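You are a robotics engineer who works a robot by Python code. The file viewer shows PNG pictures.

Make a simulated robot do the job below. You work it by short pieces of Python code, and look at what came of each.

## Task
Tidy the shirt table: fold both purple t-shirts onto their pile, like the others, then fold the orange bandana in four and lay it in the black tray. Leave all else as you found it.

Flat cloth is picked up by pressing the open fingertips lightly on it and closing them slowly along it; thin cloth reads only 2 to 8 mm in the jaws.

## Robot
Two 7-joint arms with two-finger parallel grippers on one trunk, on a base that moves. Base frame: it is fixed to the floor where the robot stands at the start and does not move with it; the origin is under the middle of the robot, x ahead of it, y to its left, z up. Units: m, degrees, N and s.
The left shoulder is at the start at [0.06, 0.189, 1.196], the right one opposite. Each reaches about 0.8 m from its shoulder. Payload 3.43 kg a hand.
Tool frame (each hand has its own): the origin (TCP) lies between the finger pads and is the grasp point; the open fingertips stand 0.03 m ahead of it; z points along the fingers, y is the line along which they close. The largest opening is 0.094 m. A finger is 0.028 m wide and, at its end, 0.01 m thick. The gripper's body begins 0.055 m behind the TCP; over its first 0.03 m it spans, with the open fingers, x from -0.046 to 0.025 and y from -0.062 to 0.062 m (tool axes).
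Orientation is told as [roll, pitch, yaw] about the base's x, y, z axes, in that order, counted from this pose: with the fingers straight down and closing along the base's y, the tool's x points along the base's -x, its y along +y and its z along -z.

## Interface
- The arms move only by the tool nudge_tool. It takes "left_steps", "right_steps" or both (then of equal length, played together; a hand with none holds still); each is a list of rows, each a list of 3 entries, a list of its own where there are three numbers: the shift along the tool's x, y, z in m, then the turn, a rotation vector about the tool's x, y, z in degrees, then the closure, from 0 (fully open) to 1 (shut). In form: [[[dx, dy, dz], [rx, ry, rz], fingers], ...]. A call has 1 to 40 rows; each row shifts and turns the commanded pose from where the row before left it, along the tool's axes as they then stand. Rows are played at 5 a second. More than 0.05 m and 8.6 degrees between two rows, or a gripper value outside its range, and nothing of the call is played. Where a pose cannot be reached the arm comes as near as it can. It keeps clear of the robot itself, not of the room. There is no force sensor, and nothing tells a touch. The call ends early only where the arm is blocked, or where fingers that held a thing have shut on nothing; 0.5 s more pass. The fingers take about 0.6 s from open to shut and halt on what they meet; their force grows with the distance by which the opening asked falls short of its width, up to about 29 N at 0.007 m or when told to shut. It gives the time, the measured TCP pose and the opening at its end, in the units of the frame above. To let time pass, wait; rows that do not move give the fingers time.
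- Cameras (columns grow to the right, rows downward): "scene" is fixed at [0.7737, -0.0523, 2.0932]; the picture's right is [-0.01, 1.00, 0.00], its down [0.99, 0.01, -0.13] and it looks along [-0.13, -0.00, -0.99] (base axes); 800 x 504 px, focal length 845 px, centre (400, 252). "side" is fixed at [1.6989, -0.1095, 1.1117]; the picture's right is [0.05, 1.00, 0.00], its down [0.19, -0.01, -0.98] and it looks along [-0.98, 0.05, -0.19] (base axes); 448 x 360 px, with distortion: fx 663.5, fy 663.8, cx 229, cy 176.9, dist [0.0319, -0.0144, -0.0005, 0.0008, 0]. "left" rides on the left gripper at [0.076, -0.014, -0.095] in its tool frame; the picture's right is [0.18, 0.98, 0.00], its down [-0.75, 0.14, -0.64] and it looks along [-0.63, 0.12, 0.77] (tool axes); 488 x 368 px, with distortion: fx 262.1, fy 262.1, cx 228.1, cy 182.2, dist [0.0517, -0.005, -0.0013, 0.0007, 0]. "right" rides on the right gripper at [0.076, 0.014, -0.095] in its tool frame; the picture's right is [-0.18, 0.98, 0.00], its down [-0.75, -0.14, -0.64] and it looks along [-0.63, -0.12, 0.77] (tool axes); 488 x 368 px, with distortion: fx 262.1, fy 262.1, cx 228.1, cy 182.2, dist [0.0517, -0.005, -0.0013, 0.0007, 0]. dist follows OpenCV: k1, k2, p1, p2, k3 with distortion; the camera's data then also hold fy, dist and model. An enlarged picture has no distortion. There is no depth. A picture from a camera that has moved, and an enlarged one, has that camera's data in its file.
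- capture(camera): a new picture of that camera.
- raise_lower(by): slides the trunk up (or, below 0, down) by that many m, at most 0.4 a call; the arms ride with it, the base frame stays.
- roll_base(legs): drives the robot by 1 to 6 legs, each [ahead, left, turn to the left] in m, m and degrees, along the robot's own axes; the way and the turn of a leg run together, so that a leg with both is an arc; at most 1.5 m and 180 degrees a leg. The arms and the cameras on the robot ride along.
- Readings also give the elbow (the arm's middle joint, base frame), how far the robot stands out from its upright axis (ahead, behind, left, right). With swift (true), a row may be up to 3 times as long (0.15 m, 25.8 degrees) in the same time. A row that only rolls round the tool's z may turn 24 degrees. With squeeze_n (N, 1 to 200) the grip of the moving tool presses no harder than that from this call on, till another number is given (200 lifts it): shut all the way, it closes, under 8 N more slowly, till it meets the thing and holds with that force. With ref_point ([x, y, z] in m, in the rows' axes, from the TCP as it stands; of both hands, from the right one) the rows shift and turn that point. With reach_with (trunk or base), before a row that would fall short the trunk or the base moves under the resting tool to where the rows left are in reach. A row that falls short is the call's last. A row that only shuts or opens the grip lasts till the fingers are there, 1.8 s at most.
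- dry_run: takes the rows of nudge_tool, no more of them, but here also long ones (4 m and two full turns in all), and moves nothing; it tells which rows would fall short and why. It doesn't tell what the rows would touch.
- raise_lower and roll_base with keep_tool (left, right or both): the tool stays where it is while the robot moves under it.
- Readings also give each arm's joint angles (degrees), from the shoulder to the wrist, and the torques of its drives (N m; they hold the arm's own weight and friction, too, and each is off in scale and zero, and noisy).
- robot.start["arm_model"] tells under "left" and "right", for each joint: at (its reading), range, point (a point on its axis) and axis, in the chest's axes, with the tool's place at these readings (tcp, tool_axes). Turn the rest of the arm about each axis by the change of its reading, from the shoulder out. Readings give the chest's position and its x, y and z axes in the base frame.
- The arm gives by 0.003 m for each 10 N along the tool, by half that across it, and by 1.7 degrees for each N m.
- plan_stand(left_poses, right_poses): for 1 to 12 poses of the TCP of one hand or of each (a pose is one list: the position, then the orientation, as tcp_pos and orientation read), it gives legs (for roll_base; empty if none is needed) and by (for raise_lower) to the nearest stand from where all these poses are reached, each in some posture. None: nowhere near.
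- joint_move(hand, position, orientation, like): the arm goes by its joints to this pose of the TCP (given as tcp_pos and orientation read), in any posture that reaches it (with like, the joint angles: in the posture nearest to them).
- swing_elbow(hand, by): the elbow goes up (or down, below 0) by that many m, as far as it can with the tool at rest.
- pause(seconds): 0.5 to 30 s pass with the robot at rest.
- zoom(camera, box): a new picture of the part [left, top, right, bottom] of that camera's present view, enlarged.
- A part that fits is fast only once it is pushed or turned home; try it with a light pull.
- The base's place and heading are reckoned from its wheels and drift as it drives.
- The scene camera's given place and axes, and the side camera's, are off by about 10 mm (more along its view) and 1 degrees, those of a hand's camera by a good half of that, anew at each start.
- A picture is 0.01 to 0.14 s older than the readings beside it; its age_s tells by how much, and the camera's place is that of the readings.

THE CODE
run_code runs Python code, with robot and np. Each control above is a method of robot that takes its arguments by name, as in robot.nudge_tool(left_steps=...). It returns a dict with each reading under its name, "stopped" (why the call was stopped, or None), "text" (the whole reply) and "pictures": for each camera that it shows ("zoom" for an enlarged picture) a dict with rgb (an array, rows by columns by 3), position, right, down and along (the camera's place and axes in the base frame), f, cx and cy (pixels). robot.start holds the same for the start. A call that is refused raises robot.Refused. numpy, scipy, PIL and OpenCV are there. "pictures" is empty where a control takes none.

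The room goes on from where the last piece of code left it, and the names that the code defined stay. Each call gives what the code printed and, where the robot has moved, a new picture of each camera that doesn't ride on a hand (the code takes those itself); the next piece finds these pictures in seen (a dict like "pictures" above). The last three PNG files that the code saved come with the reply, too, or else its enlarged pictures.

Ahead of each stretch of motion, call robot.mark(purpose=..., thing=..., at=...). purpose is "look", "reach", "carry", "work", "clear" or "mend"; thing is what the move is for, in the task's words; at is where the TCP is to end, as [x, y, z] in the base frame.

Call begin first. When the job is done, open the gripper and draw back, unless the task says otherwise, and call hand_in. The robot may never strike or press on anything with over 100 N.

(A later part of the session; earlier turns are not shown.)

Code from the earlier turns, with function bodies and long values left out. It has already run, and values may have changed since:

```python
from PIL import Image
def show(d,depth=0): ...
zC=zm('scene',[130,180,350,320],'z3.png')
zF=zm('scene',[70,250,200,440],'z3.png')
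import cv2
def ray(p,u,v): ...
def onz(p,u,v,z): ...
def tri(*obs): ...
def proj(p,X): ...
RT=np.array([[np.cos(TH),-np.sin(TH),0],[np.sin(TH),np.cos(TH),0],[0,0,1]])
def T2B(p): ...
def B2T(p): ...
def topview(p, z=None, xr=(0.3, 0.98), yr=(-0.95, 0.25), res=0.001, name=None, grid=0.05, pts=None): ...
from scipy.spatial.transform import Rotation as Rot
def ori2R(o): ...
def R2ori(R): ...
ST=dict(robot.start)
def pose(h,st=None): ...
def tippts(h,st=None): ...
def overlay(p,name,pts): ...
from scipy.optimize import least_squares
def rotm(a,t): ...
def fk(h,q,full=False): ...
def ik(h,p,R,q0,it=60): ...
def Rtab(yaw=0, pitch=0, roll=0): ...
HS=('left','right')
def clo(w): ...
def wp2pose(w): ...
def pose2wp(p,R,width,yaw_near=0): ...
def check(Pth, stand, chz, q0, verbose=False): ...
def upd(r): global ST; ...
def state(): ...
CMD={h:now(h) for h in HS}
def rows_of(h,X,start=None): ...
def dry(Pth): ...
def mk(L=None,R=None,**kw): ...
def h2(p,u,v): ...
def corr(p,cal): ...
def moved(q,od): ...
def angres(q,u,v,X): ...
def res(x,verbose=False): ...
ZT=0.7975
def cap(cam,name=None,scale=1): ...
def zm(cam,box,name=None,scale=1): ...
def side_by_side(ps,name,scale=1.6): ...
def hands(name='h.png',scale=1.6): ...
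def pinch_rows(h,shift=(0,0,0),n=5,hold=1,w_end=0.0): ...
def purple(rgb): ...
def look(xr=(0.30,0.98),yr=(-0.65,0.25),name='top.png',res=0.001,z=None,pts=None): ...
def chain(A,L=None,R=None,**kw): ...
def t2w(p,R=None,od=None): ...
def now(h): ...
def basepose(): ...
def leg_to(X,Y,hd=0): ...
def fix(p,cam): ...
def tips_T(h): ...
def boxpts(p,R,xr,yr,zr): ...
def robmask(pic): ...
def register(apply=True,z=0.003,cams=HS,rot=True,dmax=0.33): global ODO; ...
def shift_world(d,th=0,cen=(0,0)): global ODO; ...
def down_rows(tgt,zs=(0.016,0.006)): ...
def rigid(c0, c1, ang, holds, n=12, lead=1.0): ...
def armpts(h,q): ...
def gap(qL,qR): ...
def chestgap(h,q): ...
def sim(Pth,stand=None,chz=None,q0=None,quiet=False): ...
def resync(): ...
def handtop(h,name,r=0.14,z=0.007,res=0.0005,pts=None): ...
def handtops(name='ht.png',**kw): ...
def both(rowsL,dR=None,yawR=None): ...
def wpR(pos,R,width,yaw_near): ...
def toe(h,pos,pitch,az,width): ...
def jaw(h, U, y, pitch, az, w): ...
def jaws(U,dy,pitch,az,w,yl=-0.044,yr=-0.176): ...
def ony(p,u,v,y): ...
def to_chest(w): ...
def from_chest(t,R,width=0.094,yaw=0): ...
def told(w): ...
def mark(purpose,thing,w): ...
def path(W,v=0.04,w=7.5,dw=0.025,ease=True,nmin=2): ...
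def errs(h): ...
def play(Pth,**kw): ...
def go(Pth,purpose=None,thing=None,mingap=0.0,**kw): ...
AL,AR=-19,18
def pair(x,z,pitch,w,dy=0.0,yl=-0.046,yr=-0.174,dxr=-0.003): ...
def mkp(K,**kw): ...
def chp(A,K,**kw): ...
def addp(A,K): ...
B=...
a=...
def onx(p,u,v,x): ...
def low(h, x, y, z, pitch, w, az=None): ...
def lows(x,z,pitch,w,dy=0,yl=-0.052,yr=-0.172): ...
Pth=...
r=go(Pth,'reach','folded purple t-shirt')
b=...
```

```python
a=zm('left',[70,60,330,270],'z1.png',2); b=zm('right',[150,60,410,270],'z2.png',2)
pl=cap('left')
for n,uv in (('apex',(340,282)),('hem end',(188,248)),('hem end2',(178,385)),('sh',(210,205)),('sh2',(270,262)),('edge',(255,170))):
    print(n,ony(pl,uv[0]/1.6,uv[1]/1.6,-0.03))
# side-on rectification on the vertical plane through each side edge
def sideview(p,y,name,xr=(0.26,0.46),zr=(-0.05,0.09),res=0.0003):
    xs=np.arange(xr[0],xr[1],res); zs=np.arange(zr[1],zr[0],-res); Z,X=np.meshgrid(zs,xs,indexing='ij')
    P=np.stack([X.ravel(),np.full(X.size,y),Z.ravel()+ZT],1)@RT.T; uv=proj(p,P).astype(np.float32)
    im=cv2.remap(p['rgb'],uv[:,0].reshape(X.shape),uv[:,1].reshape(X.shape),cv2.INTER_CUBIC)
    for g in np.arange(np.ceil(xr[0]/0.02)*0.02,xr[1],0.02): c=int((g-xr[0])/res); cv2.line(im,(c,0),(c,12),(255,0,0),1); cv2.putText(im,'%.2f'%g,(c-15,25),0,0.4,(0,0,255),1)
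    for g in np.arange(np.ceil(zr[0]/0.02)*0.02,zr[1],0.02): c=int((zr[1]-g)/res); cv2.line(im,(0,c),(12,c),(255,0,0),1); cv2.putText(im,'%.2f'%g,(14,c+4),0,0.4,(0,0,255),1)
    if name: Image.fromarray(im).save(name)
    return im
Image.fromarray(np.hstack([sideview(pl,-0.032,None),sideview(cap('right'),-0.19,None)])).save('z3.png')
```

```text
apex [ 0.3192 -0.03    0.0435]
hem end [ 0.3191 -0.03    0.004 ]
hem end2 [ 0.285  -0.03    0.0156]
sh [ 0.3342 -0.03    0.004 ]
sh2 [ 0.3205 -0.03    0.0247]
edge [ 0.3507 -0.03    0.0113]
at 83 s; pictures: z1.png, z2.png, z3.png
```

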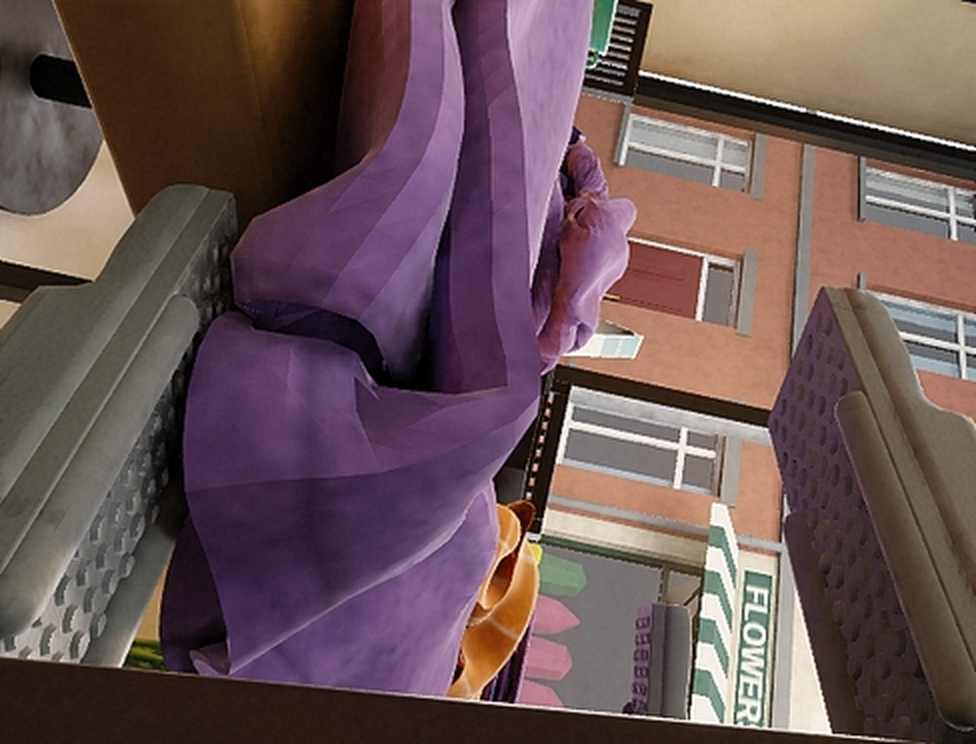

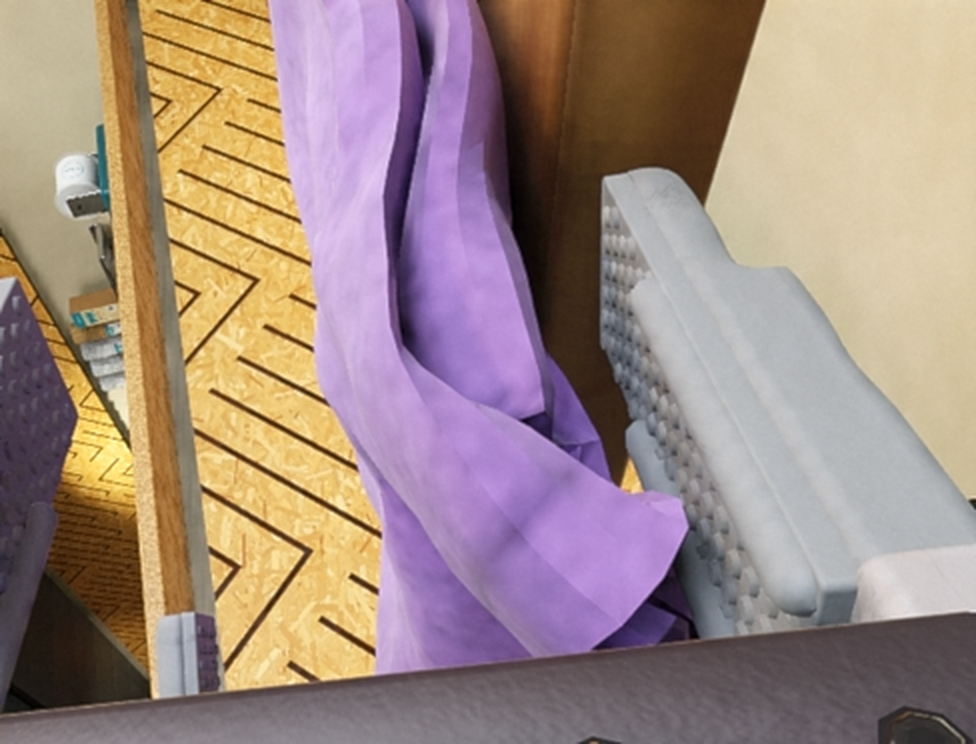

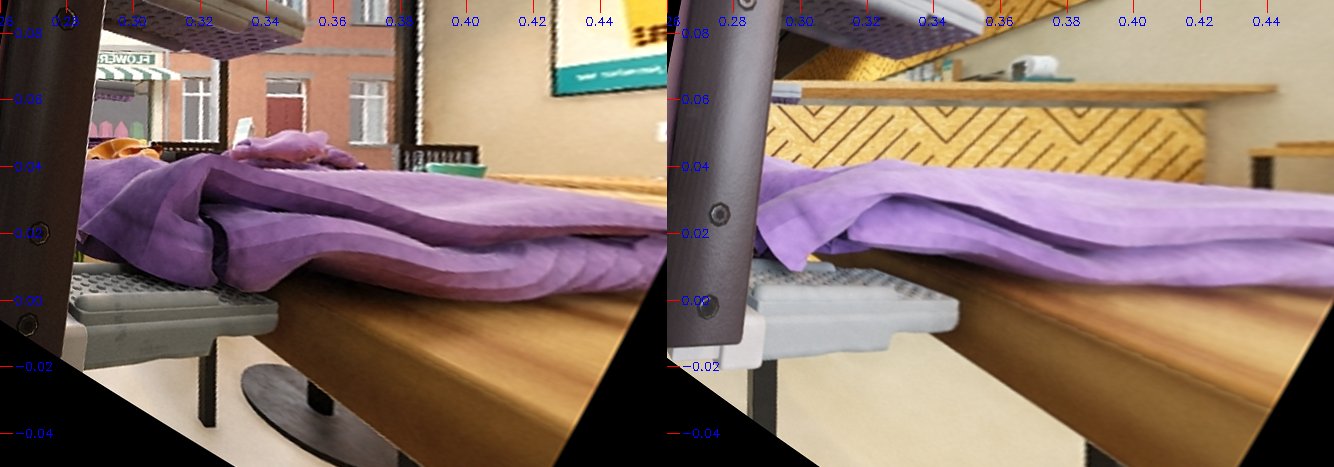

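```python
XL=[low('left',x,-0.052,z,82,w) for x,z,w in ((0.346,-0.003,0.068),(0.344,-0.003,0.05),(0.341,-0.003,0.038),(0.339,-0.002,0.026),(0.339,-0.001,0.014))]
XR=[low('right',x,-0.171,z,82,w) for x,z,w in ((0.346,-0.002,0.068),(0.347,0.0,0.05),(0.347,0.001,0.038),(0.347,0.002,0.026),(0.347,0.002,0.014))]
for X in (XL,XR):
    x=X[-1].copy(); x[6]=0; X+= [x,x]
r=go({'left':np.array(XL),'right':np.array(XR)})
Image.fromarray(np.hstack([sideview(cap('left'),-0.032,None),sideview(cap('right'),-0.19,None)])).save('z3.png'); hands('z1.png')
```

```text
SIM n 7 ik {'left': 0.0002, 'right': 0.0002} arm gap [0.081 0.082 0.083 0.083 0.084 0.084 0.084] chest gap {'left': 0.051, 'right': 0.055}
DRY: every row is in reach
left cmd [   0.34    -0.052    0.006 -157.992   69.442  -66.651    0.   ] err mm [-0.8  0.6  0.1] deg 0.1 w 0.0087 q [ -21   68   80   51    3 -101  -89] tau [-1.26, -13.66, -3.9, -0.64]
right cmd [  0.348  -0.171   0.009 156.813  70.356  65.544   0.   ] err mm [-0.2 -0.9 -0.1] deg 0.3 w 0.0094 q [-22  67  80  50   3 -99 -89] tau [-0.48, -13.95, -3.64, -0.54]
at 85 s; pictures: scene, side, z3.png, z1.png
```

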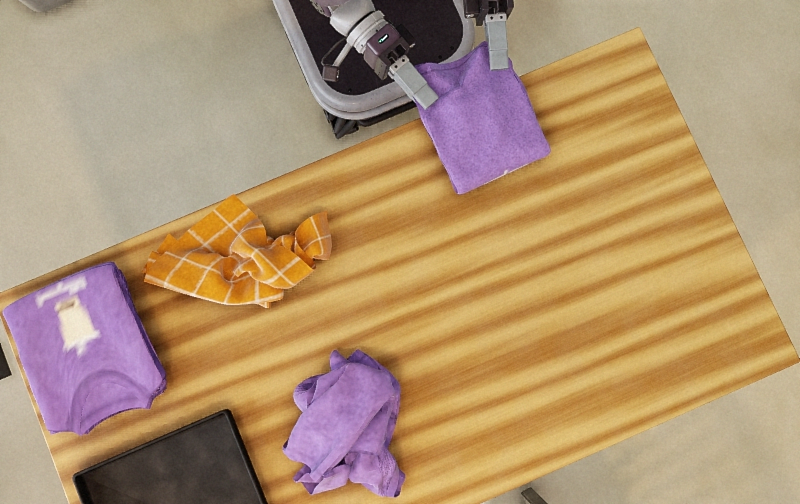

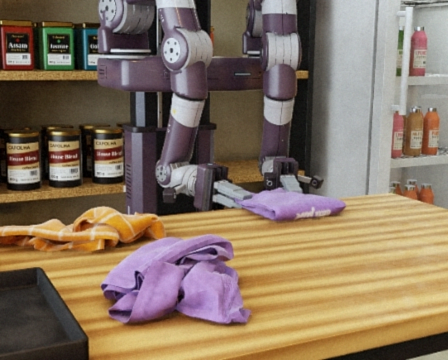

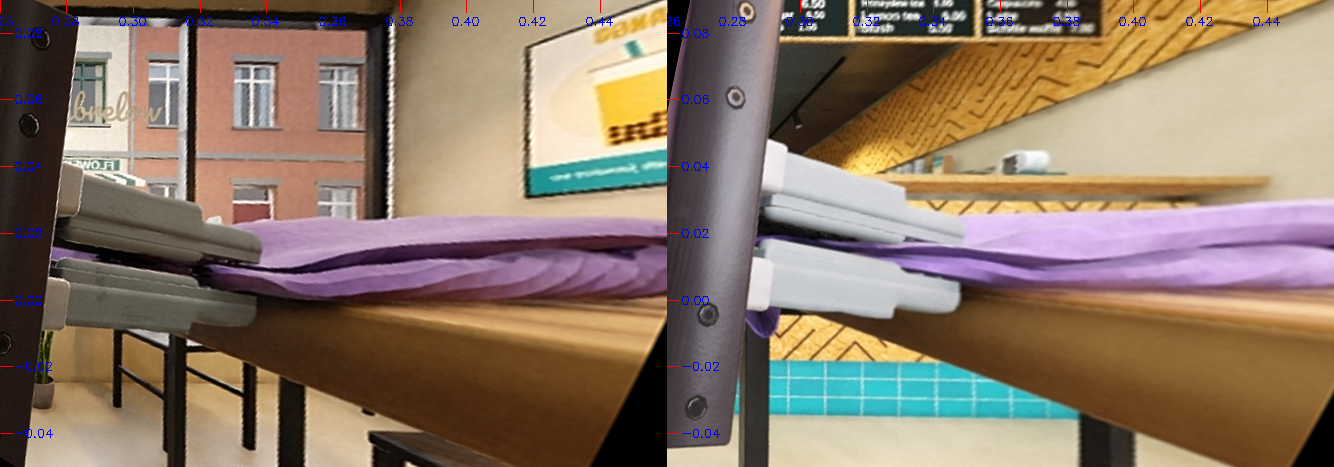

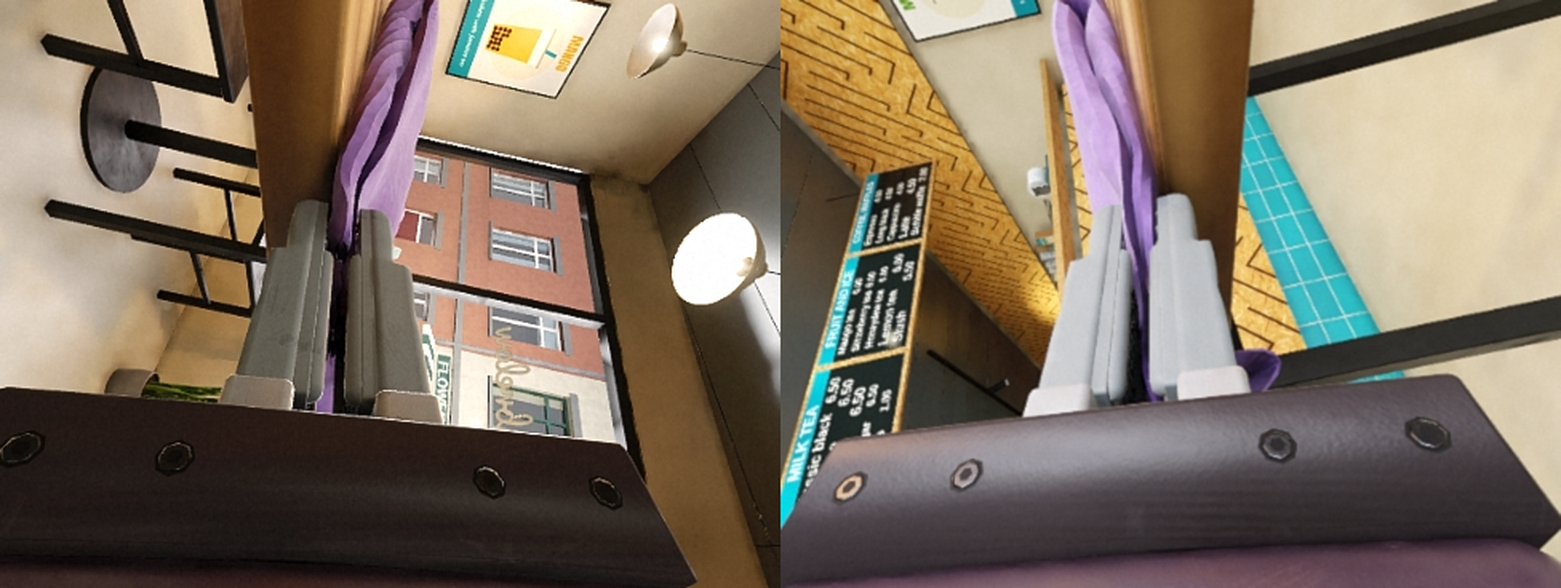

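```python
G0={h:CMD[h].copy() for h in HS}; GC=(G0['left'][:3]+G0['right'][:3])/2
def held(c,pitch,az=0,keep=1.0,w=0.0):
    out=[]
    for h in HS:
        Rg=Rtab(*G0[h][3:6]); Ra=rotm([0,0,1],np.radians(az))
        Rn=Rtab(-90 if h=='left' else 90,82); D=Rot.from_matrix(Rg@Rn.T).as_rotvec()
        Rg=Rot.from_rotvec(D*keep).as_matrix()@Rn
        M=Ra@rotm([0,1,0],np.radians(82-pitch)); off=G0[h][:3]-GC; off=np.array([off[0],off[1],0])
        out.append(wpR(np.array(c)+M@off,M@Rg,w,-90 if h=='left' else 90))
    return out
for keep in (1.0,0.5,0.0):
    K=[held((0.352,-0.1115,0.06),68),held((0.335,-0.1115,0.16),40,keep=(1+keep)/2),held((0.275,-0.1115,0.25),12,keep=keep)]
    P1=mkp(K,v=0.03); o,g,cg=sim(P1); dry(P1); print(keep,np.round(o['left'][1][-1]),np.round(o['right'][1][-1]))
    K2=[held((0.415,-0.79,0.25),12,keep=keep),held((0.41,-0.79,0.205),8,keep=keep),held((0.50,-0.79,0.15),-8,keep=keep),held((0.55,-0.79,0.075),-22,keep=keep)]
    P2=path({'left':[k[0] for k in K2],'right':[k[1] for k in K2]}); o,g,cg=sim(P2,stand=(0.06,-0.79,0),q0={h:o[h][1][-1] for h in HS}); print(np.round(o['left'][1][-1]),np.round(o['right'][1][-1]))
zP=zm('scene',[0,240,200,450])
for z in (0.04,0.06): topview(zP,z=ZT+z,xr=(0.33,0.68),yr=(-0.95,-0.62),res=0.0005,name='z%d.png'%(z*100))
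```

```text
SIM n 11 ik {'left': 0.0003, 'right': 0.0003} arm gap [0.084 0.084 0.084 0.084 0.084 0.084 0.084 0.084 0.084 0.084 0.084] chest gap {'left': 0.056, 'right': 0.06}
DRY: every row is in reach
1.0 [ -11.   18.   -8.  145. -121.  -19.   42.] [ -13.   21.  -10.  145. -120.  -17.   42.]
SIM n 8 ik {'left': 0.0003, 'right': 0.0002} arm gap [0.084 0.084 0.084 0.084 0.084 0.084 0.084 0.084] chest gap {'left': 0.13, 'right': 0.136}
[  -6.   80.  -15.   74. -157.  -64.   82.] [  -6.   82.  -17.   74. -157.  -63.   83.]
SIM n 11 ik {'left': 0.0003, 'right': 0.0003} arm gap [0.084 0.085 0.083 0.078 0.072 0.067 0.061 0.056 0.051 0.047 0.044] chest gap {'left': 0.056, 'right': 0.06}
DRY: left hand would fall short: row 10 (row 10: joint 4 at its end (1 is at the shoulder); short by 0.016 m and 4.0 degrees; another posture of the arm reaches the last pose; with reach_with the robot looks for a place from which the rows are in reach)
right hand would fall short: row 10 (row 10: joint 4 at its end (1 is at the shoulder); short by 0.015 m and 4.0 degrees; another posture of the arm reaches the last pose; with reach_with the robot looks for a place from which the rows are in reach)
0.5 [ -19.   19.  -11.  144. -160.  -14.   89.] [ -21.   22.  -13.  144. -161.  -13.   90.]
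SIM n 8 ik {'left': 0.0124, 'right': 0.0135} arm gap [0.044 0.044 0.044 0.044 0.045 0.049 0.051 0.052] chest gap {'left': 0.118, 'right': 0.125}
[  -9.   78.  -12.   72. -162.  -63.   89.] [  -9.   79.  -12.   72. -162.  -62.   89.]
SIM n 12 ik {'left': 0.0337, 'right': 0.0314} arm gap [0.085 0.086 0.082 0.075 0.065 0.055 0.045 0.036 0.027 0.018 0.013 0.011] chest gap {'left': 0.056, 'right': 0.06}
DRY: left hand would fall short: row 11, 12 (row 11: joint 4, 7 at its end (1 is at the shoulder); short by 0.018 m and 5.0 degrees; another posture of the arm reaches the last pose; with reach_with the robot looks for a place from which the rows are in reach)
right hand would fall short: row 11, 12 (row 11: joint 4 at its end (1 is at the shoulder); short by 0.022 m and 6.0 degrees; another posture of the arm reaches the last pose; with reach_with the robot looks for a place from which the rows are in reach)
0.0 [ -30.   16.   -3.  145.  109.  -10. -170.] [ -30.   20.   -5.  145.  108.   -9. -170.]
SIM n 8 ik {'left': 0.0653, 'right': 0.0628} arm gap [0.011 0.014 0.023 0.03  0.005 0.005 0.011 0.014] chest gap {'left': 0.114, 'right': 0.122}
[-14.  70.  -6.  78.   6.  53. -80.] [-14.  78. -19.  84.   6.  53. -80.]
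at 85 s; pictures: scene, side, z4.png, z6.png
```

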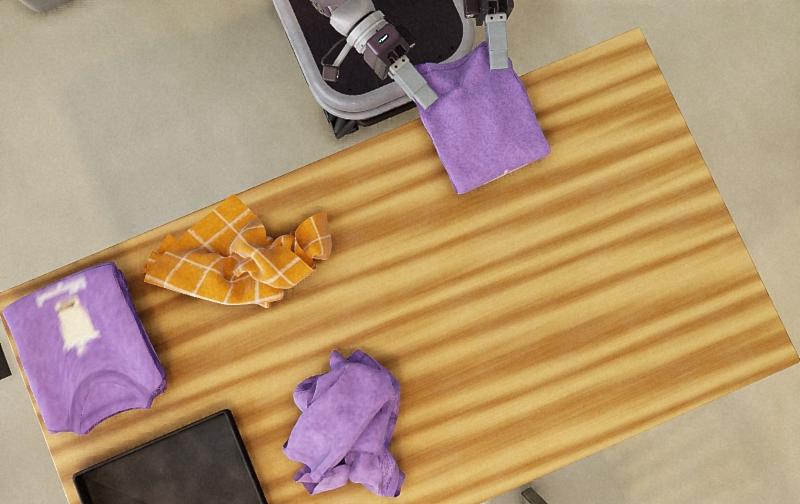

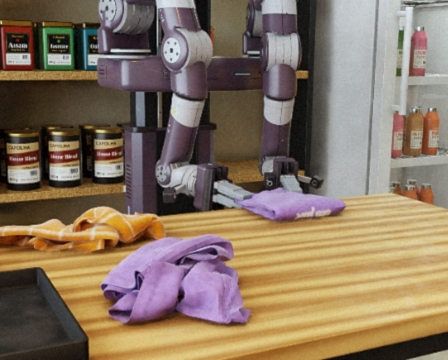

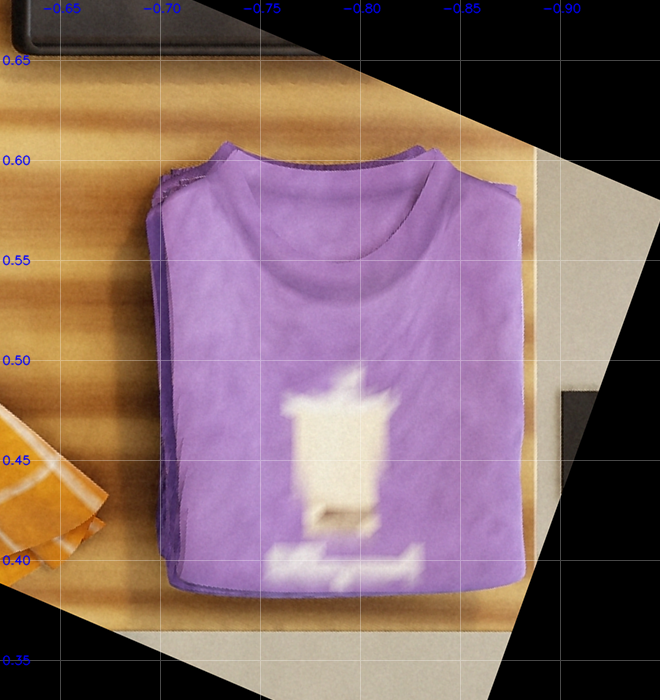

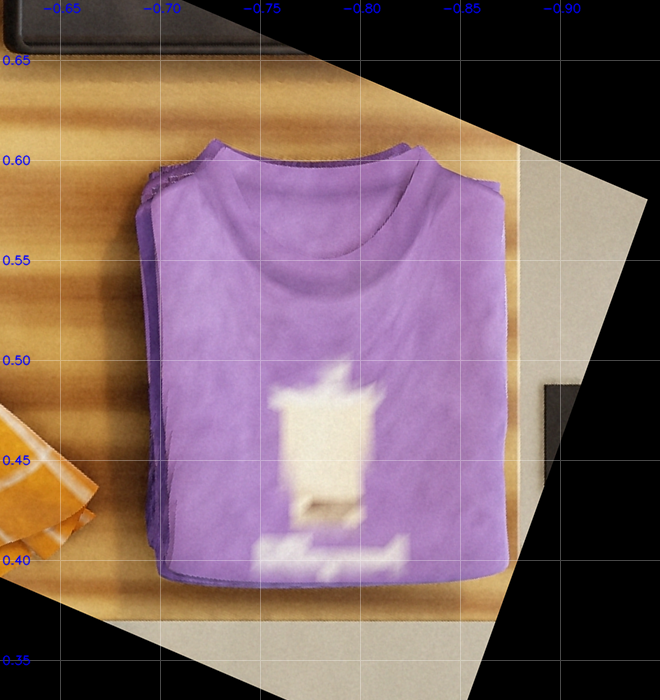

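```python
K=[held((0.356,-0.1115,0.06),68),held((0.345,-0.1115,0.16),45),held((0.285,-0.1115,0.255),24)]
P1=mkp(K,v=0.03); robot.mark(purpose='carry',thing='folded purple t-shirt',at=told(held((0.55,-0.79,0.075),-20)[0])[0])
r=go(P1)
hands('z1.png'); b=zm('side',[160,20,400,230],'z2.png',2); print([ST[h+'_width'] for h in HS])
```

```text
SIM n 11 ik {'left': 0.0002, 'right': 0.0002} arm gap [0.084 0.084 0.084 0.084 0.084 0.084 0.084 0.084 0.084 0.084 0.084] chest gap {'left': 0.057, 'right': 0.061}
DRY: every row is in reach
left cmd [   0.283   -0.052    0.258 -100.741   22.219  -20.381    0.   ] err mm [-1.1  0.2  0.4] deg 0.3 w 0.0083 q [-14   1  15 142 -70 -13 -10] tau [-1.32, -8.43, -9.28, -4.41]
right cmd [  0.287  -0.171   0.252 100.202  22.399  19.328   0.   ] err mm [-0.4 -0.6  0.5] deg 0.3 w 0.0091 q [-15   4  13 141 -63 -13 -17] tau [-0.43, -8.84, -8.75, -2.98]
[0.0083, 0.0091]
at 88 s; pictures: scene, side, z1.png, z2.png
```

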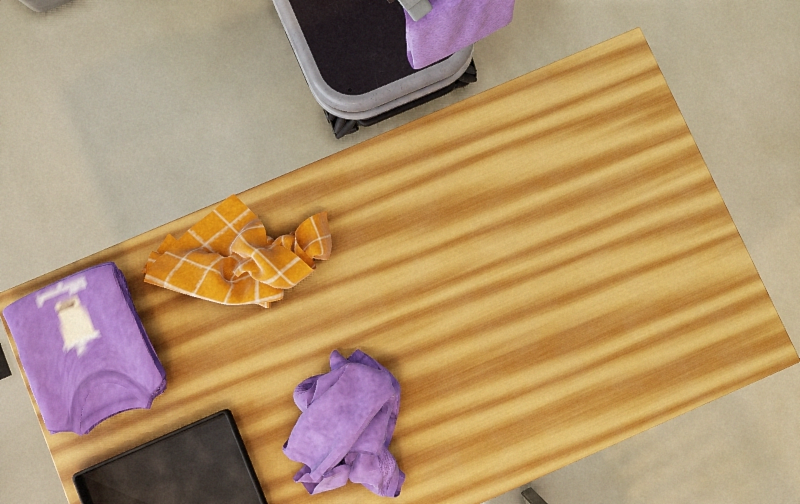

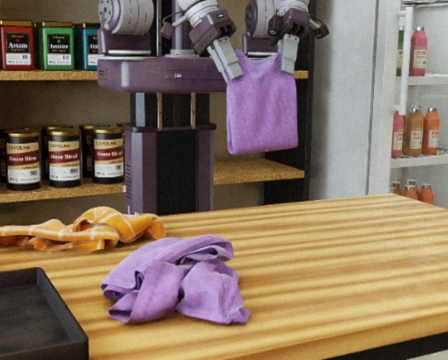

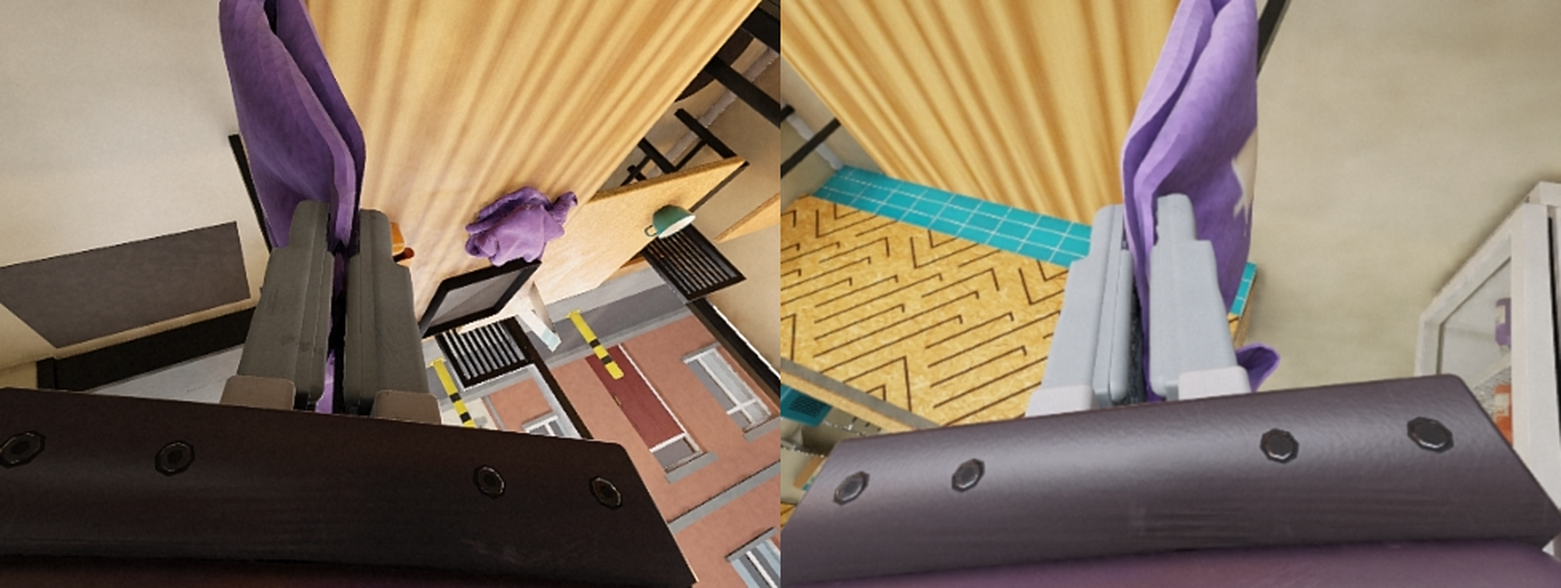

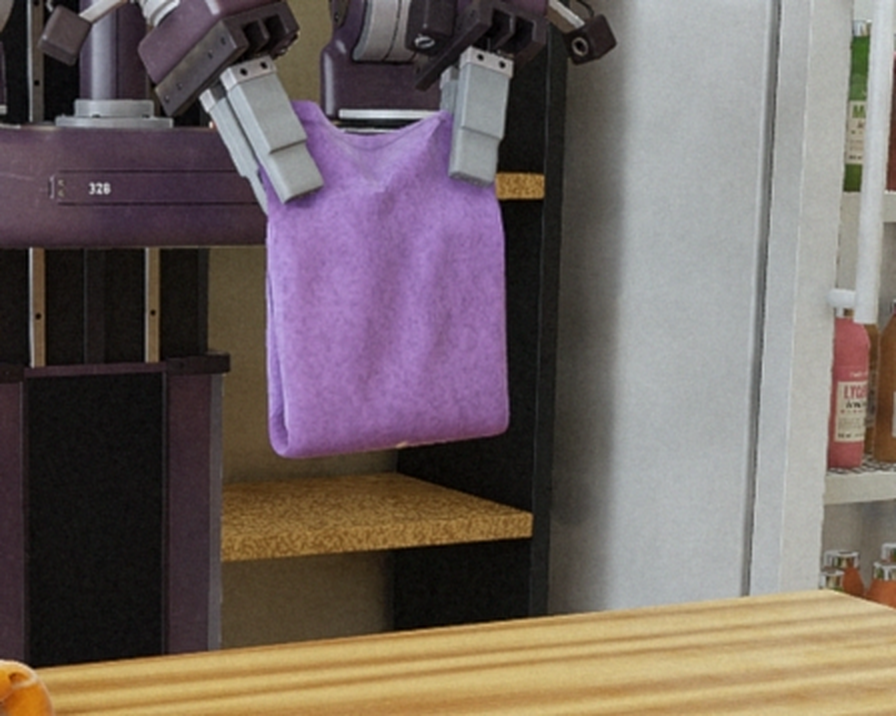

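```python
lg=leg_to(0.055,-0.785); print(lg)
r=upd(robot.roll_base(legs=[lg])); resync(); state()
hands('z1.png'); look(xr=(0.2,0.8),yr=(-0.98,-0.35),res=0.0007)
```

```text
[0.1407967912908731, -0.6726840661251907, 0.6921965370921832]
t 92.5 base [ 0.061 -0.797 -0.192] chest z 1.1942
left [   0.4211   -0.7377    0.2588 -100.7183   22.4933  -20.2884    0.0083] q [-14.2, 0.8, 14.9, 141.6, -69.0, -13.2, -10.6] tau [-1.08, -8.68, -9.13, -4.82, 0.06, -0.65, 0.0]
right [  0.4267  -0.8561   0.252  100.464   22.4439  19.2544   0.0091] q [-15.4, 4.5, 12.7, 141.3, -63.1, -12.7, -16.3] tau [-0.96, -9.6, -8.58, -2.92, 0.07, -0.16, -0.13]
at 93 s; pictures: scene, side, z1.png, top.png
```

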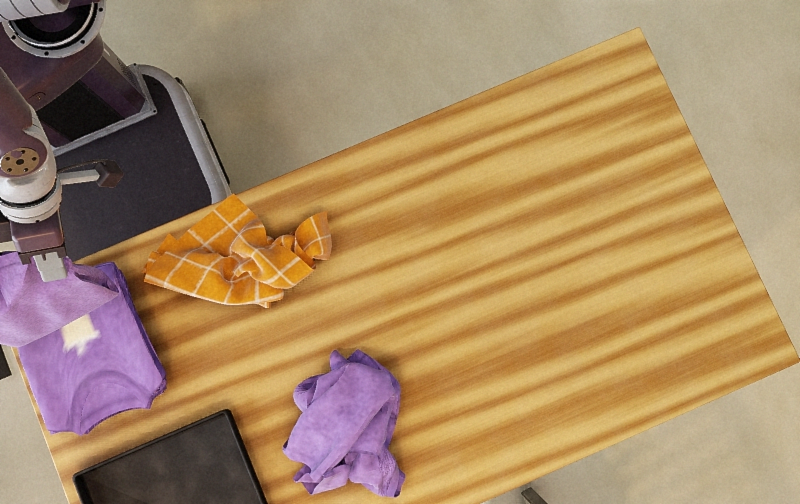

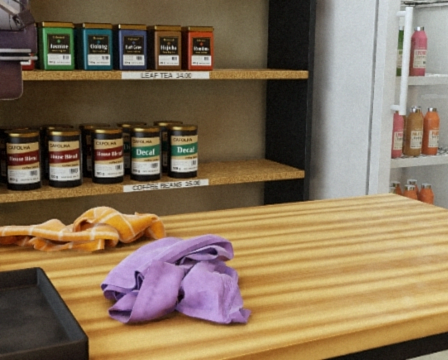

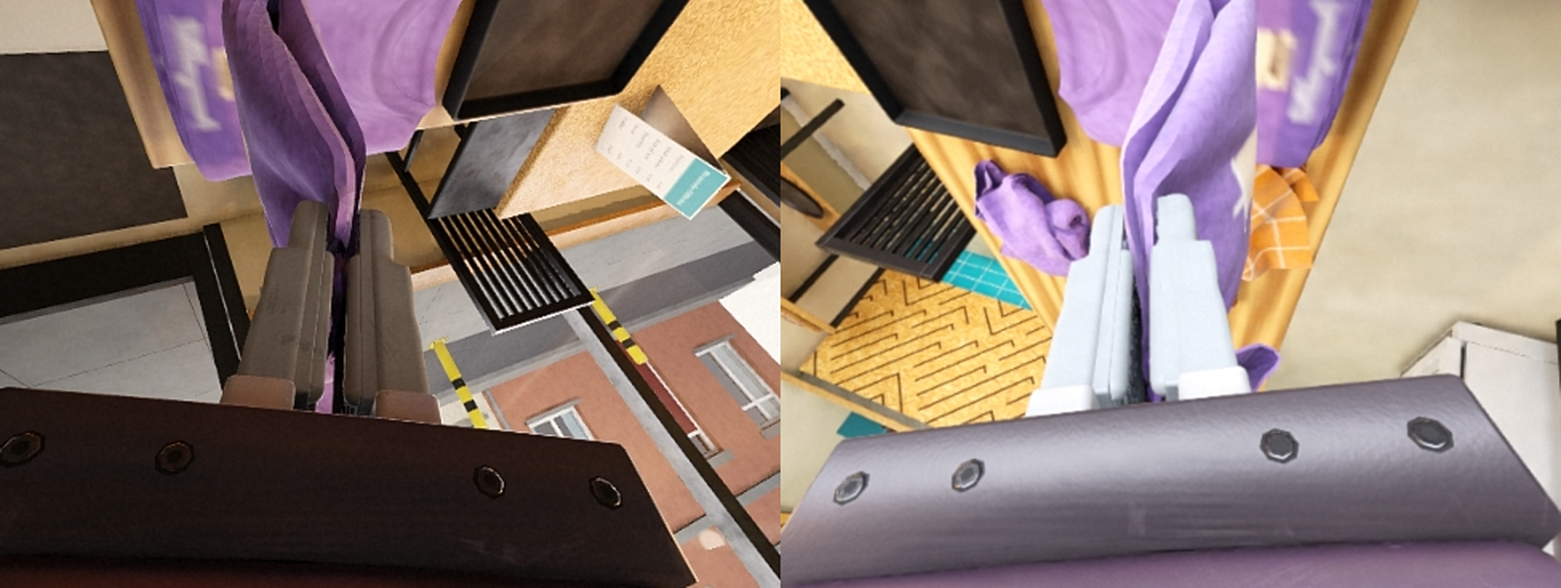

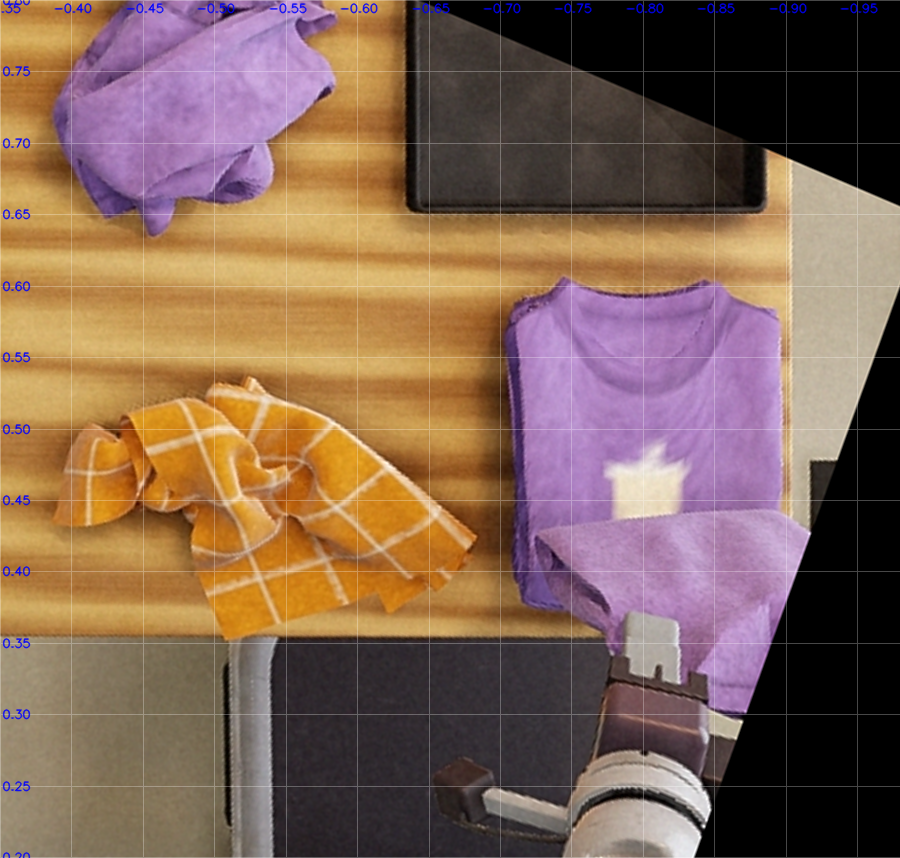

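```python
a=zm('left',[60,0,330,150],'z1.png',2); b=zm('right',[130,0,420,150],'z2.png',2); c=zm('scene',[0,230,240,490],'z3.png')
```

```text
at 93 s; pictures: z1.png, z2.png, z3.png
```

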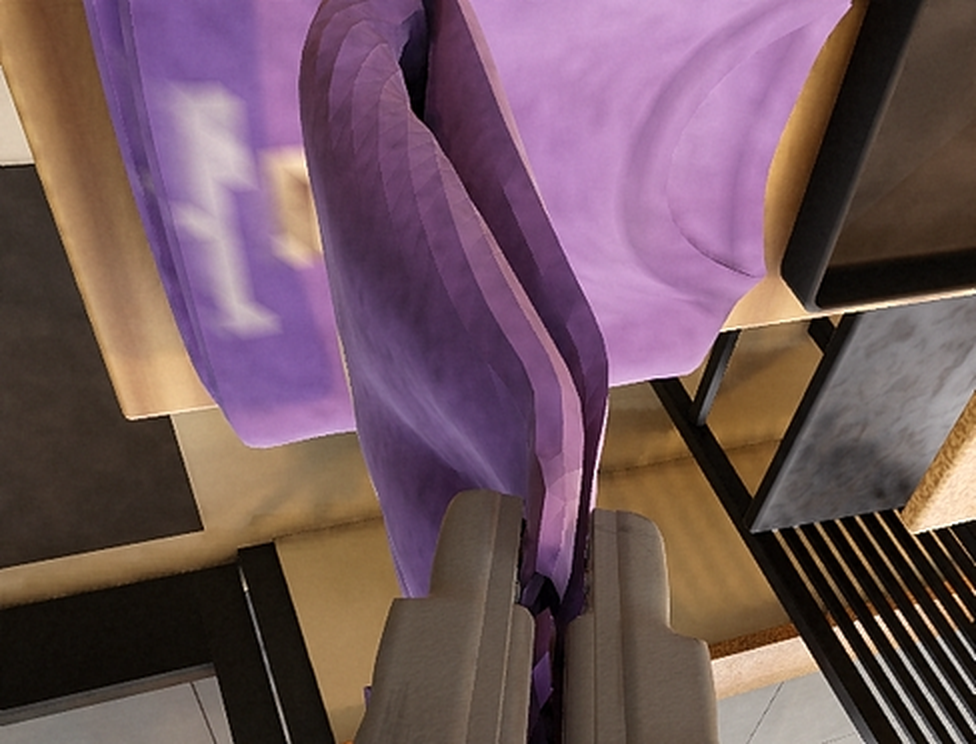

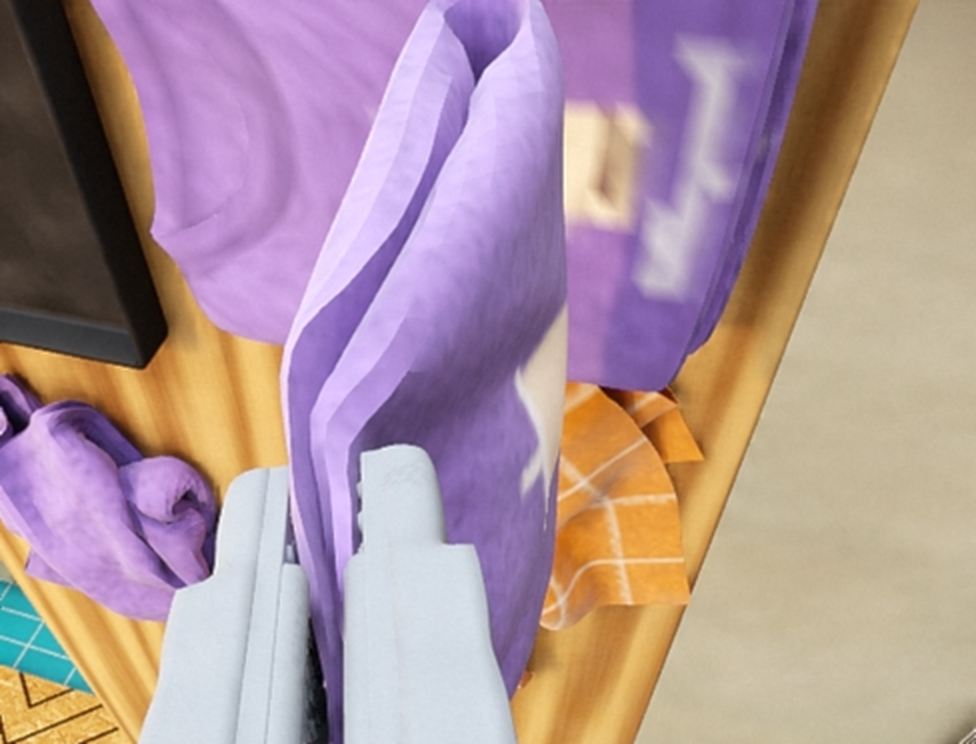

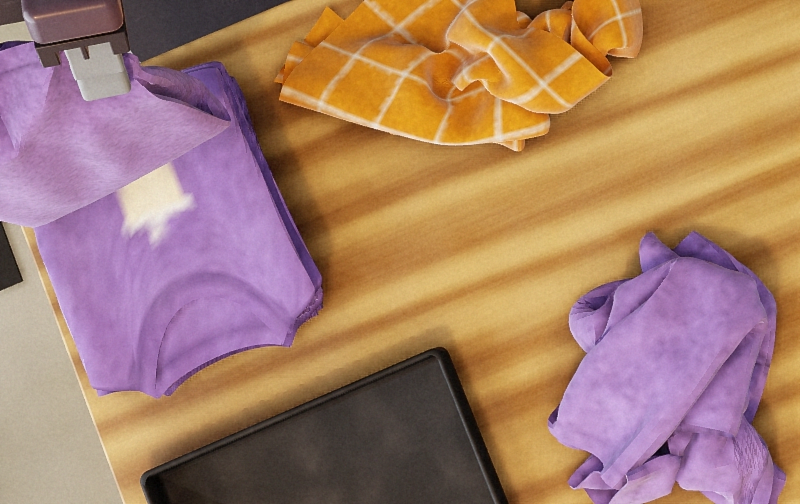

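```python
Sc0=fix(robot.start['pictures']['scene'],'scene'); zCc=fix(zC,'scene'); zFc=fix(zF,'scene')
H=lambda p,u,v:(p,u/2,v/2)
feats={'trayL':[(c,444,348),H(b,139,368)],'trayR':[(c,140,474),H(a,810,311)],'neckR':[(c,160,398),H(a,764,277)],'neckL':[(c,289,347),H(b,151,233)],
'band':[(zCc,378,50),H(b,690,603)],'band2':[(zCc,144,191),H(b,702,460)],'pileNR':[(zFc,8,165),H(a,250,447)],'pileNL':[(zFc,297,42),H(b,662,390)],'cupR':[(zFc,147,155),H(a,283,262),H(b,640,108)]}
pL,RL=t2w(*pose('left')); tipL=pL+RL@np.array([0,ST['left_width']/2+0.009,0.03])
cen=np.array([0.45,-0.8])
def tr(p,t):
    if p['cam']=='scene': return p
    cc=T2B([*cen,0]); Rz=rotm([0,0,1],t[2]); return moved(p,np.r_[(cc-Rz@cc+T2B([t[0],t[1],0]))[:2],t[2]])
def rs(t,v=False):
    r=[t[2]/0.02]
    for n,obs in feats.items():
        X,e=tri(*[(tr(p,t),u,v_) for p,u,v_ in obs]); r+=list(np.array(e)/0.001)
        if v: print(n,B2T(X)-[0,0,ZT],np.round(e,4))
    X=B2T(onz(tr(a,t),128/2,419/2,ZT)); r+=[(X[0]-0.356)/0.002,(X[1]+0.904)/0.003]
    X2=B2T(onz(tr(b,t),700/2,570/2,ZT)); r+=[(X2[0]-0.355)/0.002]
    tb=B2T(tipL); q=B2T(onz(c,108,99,tipL[2])); d=q[:2]-(tb[:2]+t[:2]); r+=list(d/0.003)
    if v: print('corner',X,X2,'tip',d)
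    return np.array(r)
s_=least_squares(rs,[0,0,0],x_scale=0.01,loss='soft_l1'); print(s_.x); rs(s_.x,True)
```

```text
[0.0051 0.0217 0.0213]
trayL [ 0.6579 -0.6314  0.0284] [0.0027 0.0027]
trayR [ 0.6533 -0.8696  0.0348] [0.0016 0.0016]
neckR [ 0.6073 -0.8314  0.0532] [0.0005 0.0005]
neckL [ 0.6101 -0.7313  0.0485] [0.0001 0.0001]
band [ 0.354  -0.5066  0.0045] [0. 0.]
band2 [ 0.3722 -0.6203  0.0074] [0. 0.]
pileNR [ 0.3985 -0.8727  0.0608] [0. 0.]
pileNL [ 0.3967 -0.7038  0.0595] [0.0005 0.0005]
cupR [ 0.4212 -0.8019  0.0574] [0.0015 0.0014 0.0006]
corner [ 0.3573 -0.9061  0.7975] [ 0.3548 -0.5319  0.7975] tip [-0.002  -0.0003]
at 93 s; pictures: none, as the robot has not moved
```

```python
shift_world(s_.x[:2],s_.x[2],cen); state()
YP=-0.786
K=[held((0.398,YP,0.235),6),held((0.405,YP,0.212),-5),held((0.462,YP,0.193),-14),held((0.515,YP,0.143),-20),held((0.538,YP,0.076),-24)]
Pth=mkp(K,v=0.028,w=6)
r=go(Pth)
if r: hands('z1.png'); look(xr=(0.3,0.75),yr=(-0.98,-0.55),res=0.0005,z=0.07)
```

```text
t 92.5 base [ 0.066 -0.784  1.026] chest z 1.1942
left [  0.4249  -0.7167   0.2588 -99.4781  22.9109 -19.8098   0.0083] q [-14.2, 0.8, 14.9, 141.6, -69.0, -13.2, -10.6] tau [-1.08, -8.68, -9.13, -4.82, 0.06, -0.65, 0.0]
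right [  0.433   -0.8349   0.252  101.7045  22.0375  19.7239   0.0091] q [-15.4, 4.5, 12.7, 141.3, -63.1, -12.7, -16.3] tau [-0.96, -9.6, -8.58, -2.92, 0.07, -0.16, -0.13]
SIM n 14 ik {'left': 0.0002, 'right': 0.0002} arm gap [0.083 0.084 0.084 0.084 0.084 0.084 0.084 0.084 0.084 0.084 0.084 0.084
 0.084 0.084] chest gap {'left': 0.092, 'right': 0.098}
DRY: every row is in reach
left cmd [  0.539  -0.727   0.08  -84.402 -23.071 -20.513   0.   ] err mm [1.3 1.1 2.2] deg 0.9 w 0.0082 q [  -7   75  -11   77 -156  -62   82] tau [-1.1, -22.4, -12.04, -4.47]
right cmd [  0.537  -0.845   0.072  84.684 -23.165  19.442   0.   ] err mm [-0.6 -0.3  3.4] deg 1.1 w 0.0094 q [  -5   76  -12   78 -156  -62   81] tau [-1.01, -15.73, -8.85, -1.94]
at 97 s; pictures: scene, side, z1.png, top.png
```

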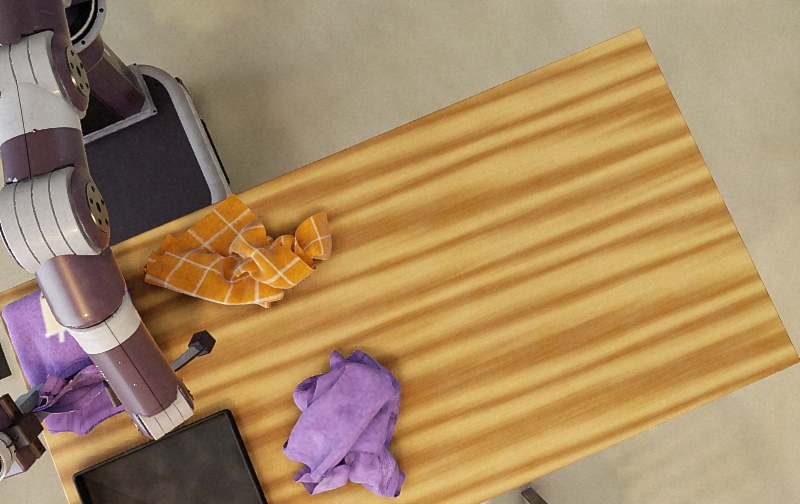

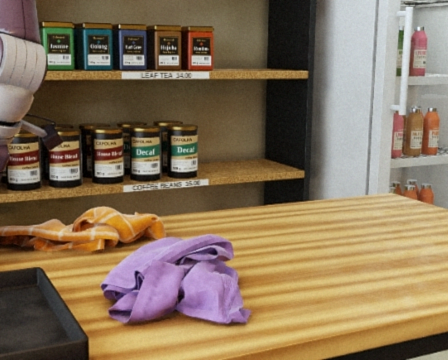

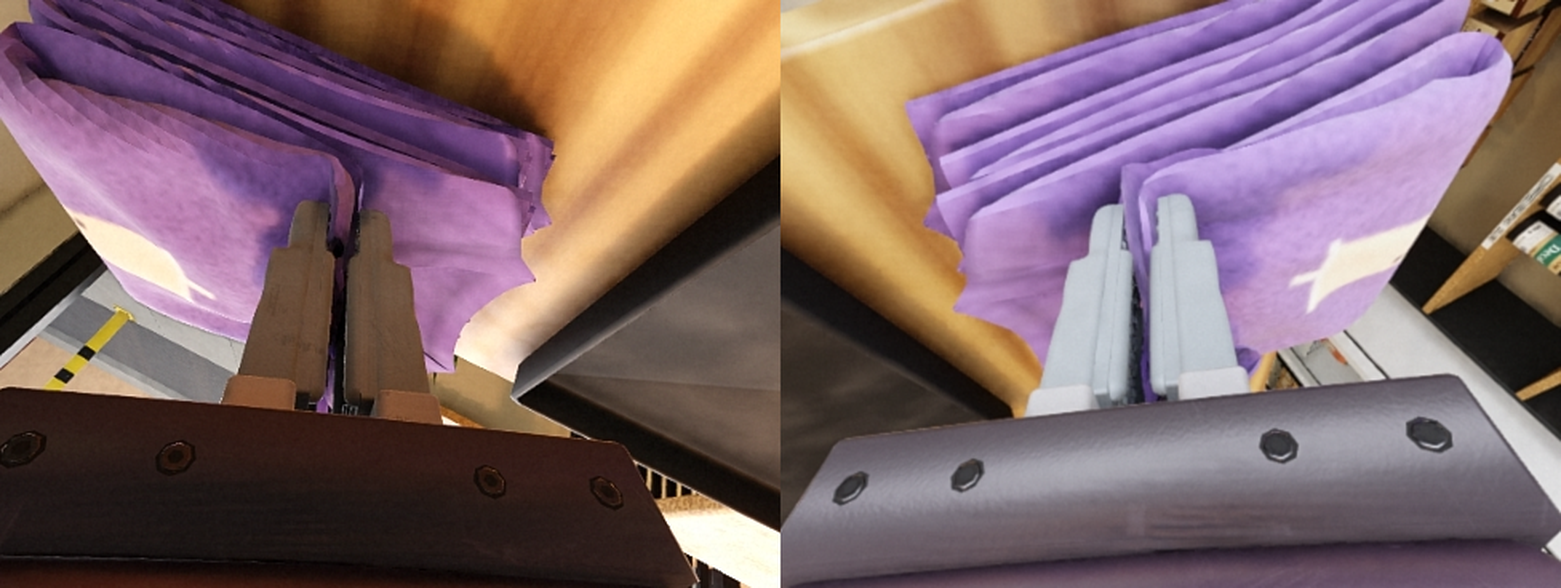

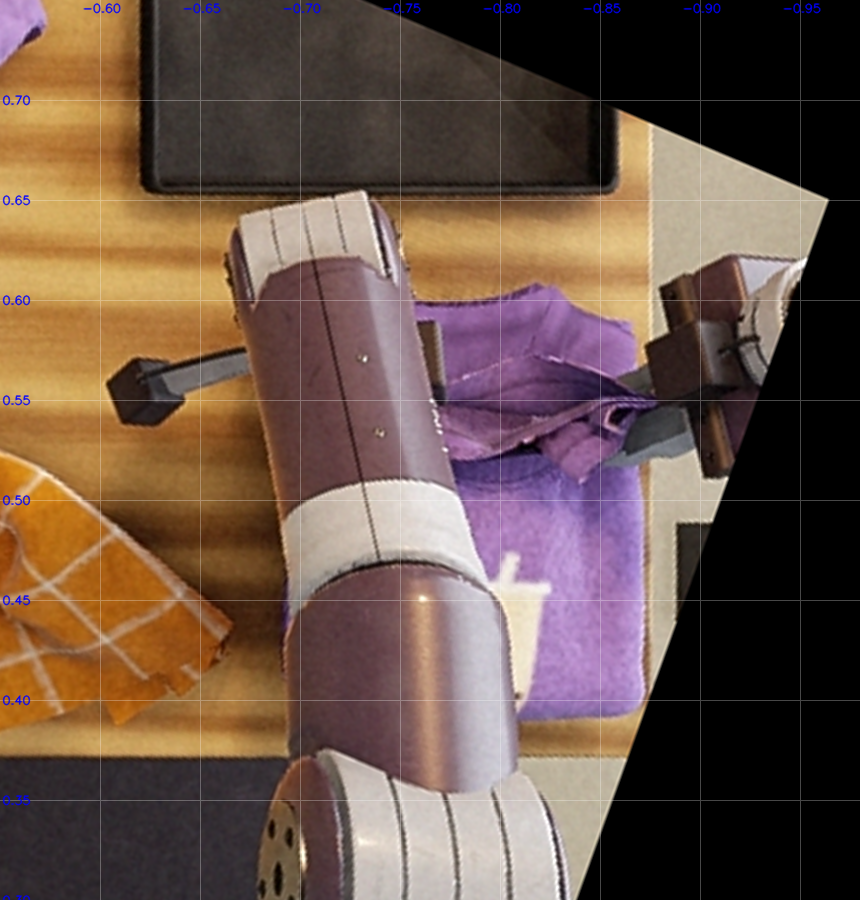

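```python
K=[held((0.541,YP,0.082),-24,w=0.022),held((0.552,YP,0.089),-22,w=0.045),held((0.565,YP,0.095),-19,w=0.07),held((0.579,YP,0.099),-15,w=0.094),held((0.595,YP,0.105),-10,w=0.094),held((0.605,YP,0.112),-6,w=0.094)]
Pth={'left':np.array([k[0] for k in K]),'right':np.array([k[1] for k in K])}
r=go(Pth,'clear','folded purple t-shirt')
if r: hands('z1.png')
```

```text
SIM n 6 ik {'left': 0.0003, 'right': 0.0003} arm gap [0.084 0.084 0.084 0.084 0.084 0.084] chest gap {'left': 0.238, 'right': 0.241}
DRY: every row is in reach
left cmd [  0.605  -0.727   0.116 -90.655  -6.108 -18.92    0.094] err mm [1.2 1.4 1.6] deg 0.6 w 0.094 q [  -7   68  -12   82 -155  -49   77] tau [-1.16, -24.47, -13.48, -5.49]
right cmd [ 0.605 -0.845  0.108 90.621 -6.097 17.924  0.094] err mm [-0.9  0.7 -1.2] deg 0.5 w 0.0939 q [  -5   69  -12   83 -154  -48   76] tau [-0.85, -23.06, -13.46, -3.24]
at 98 s; pictures: scene, side, z1.png
```

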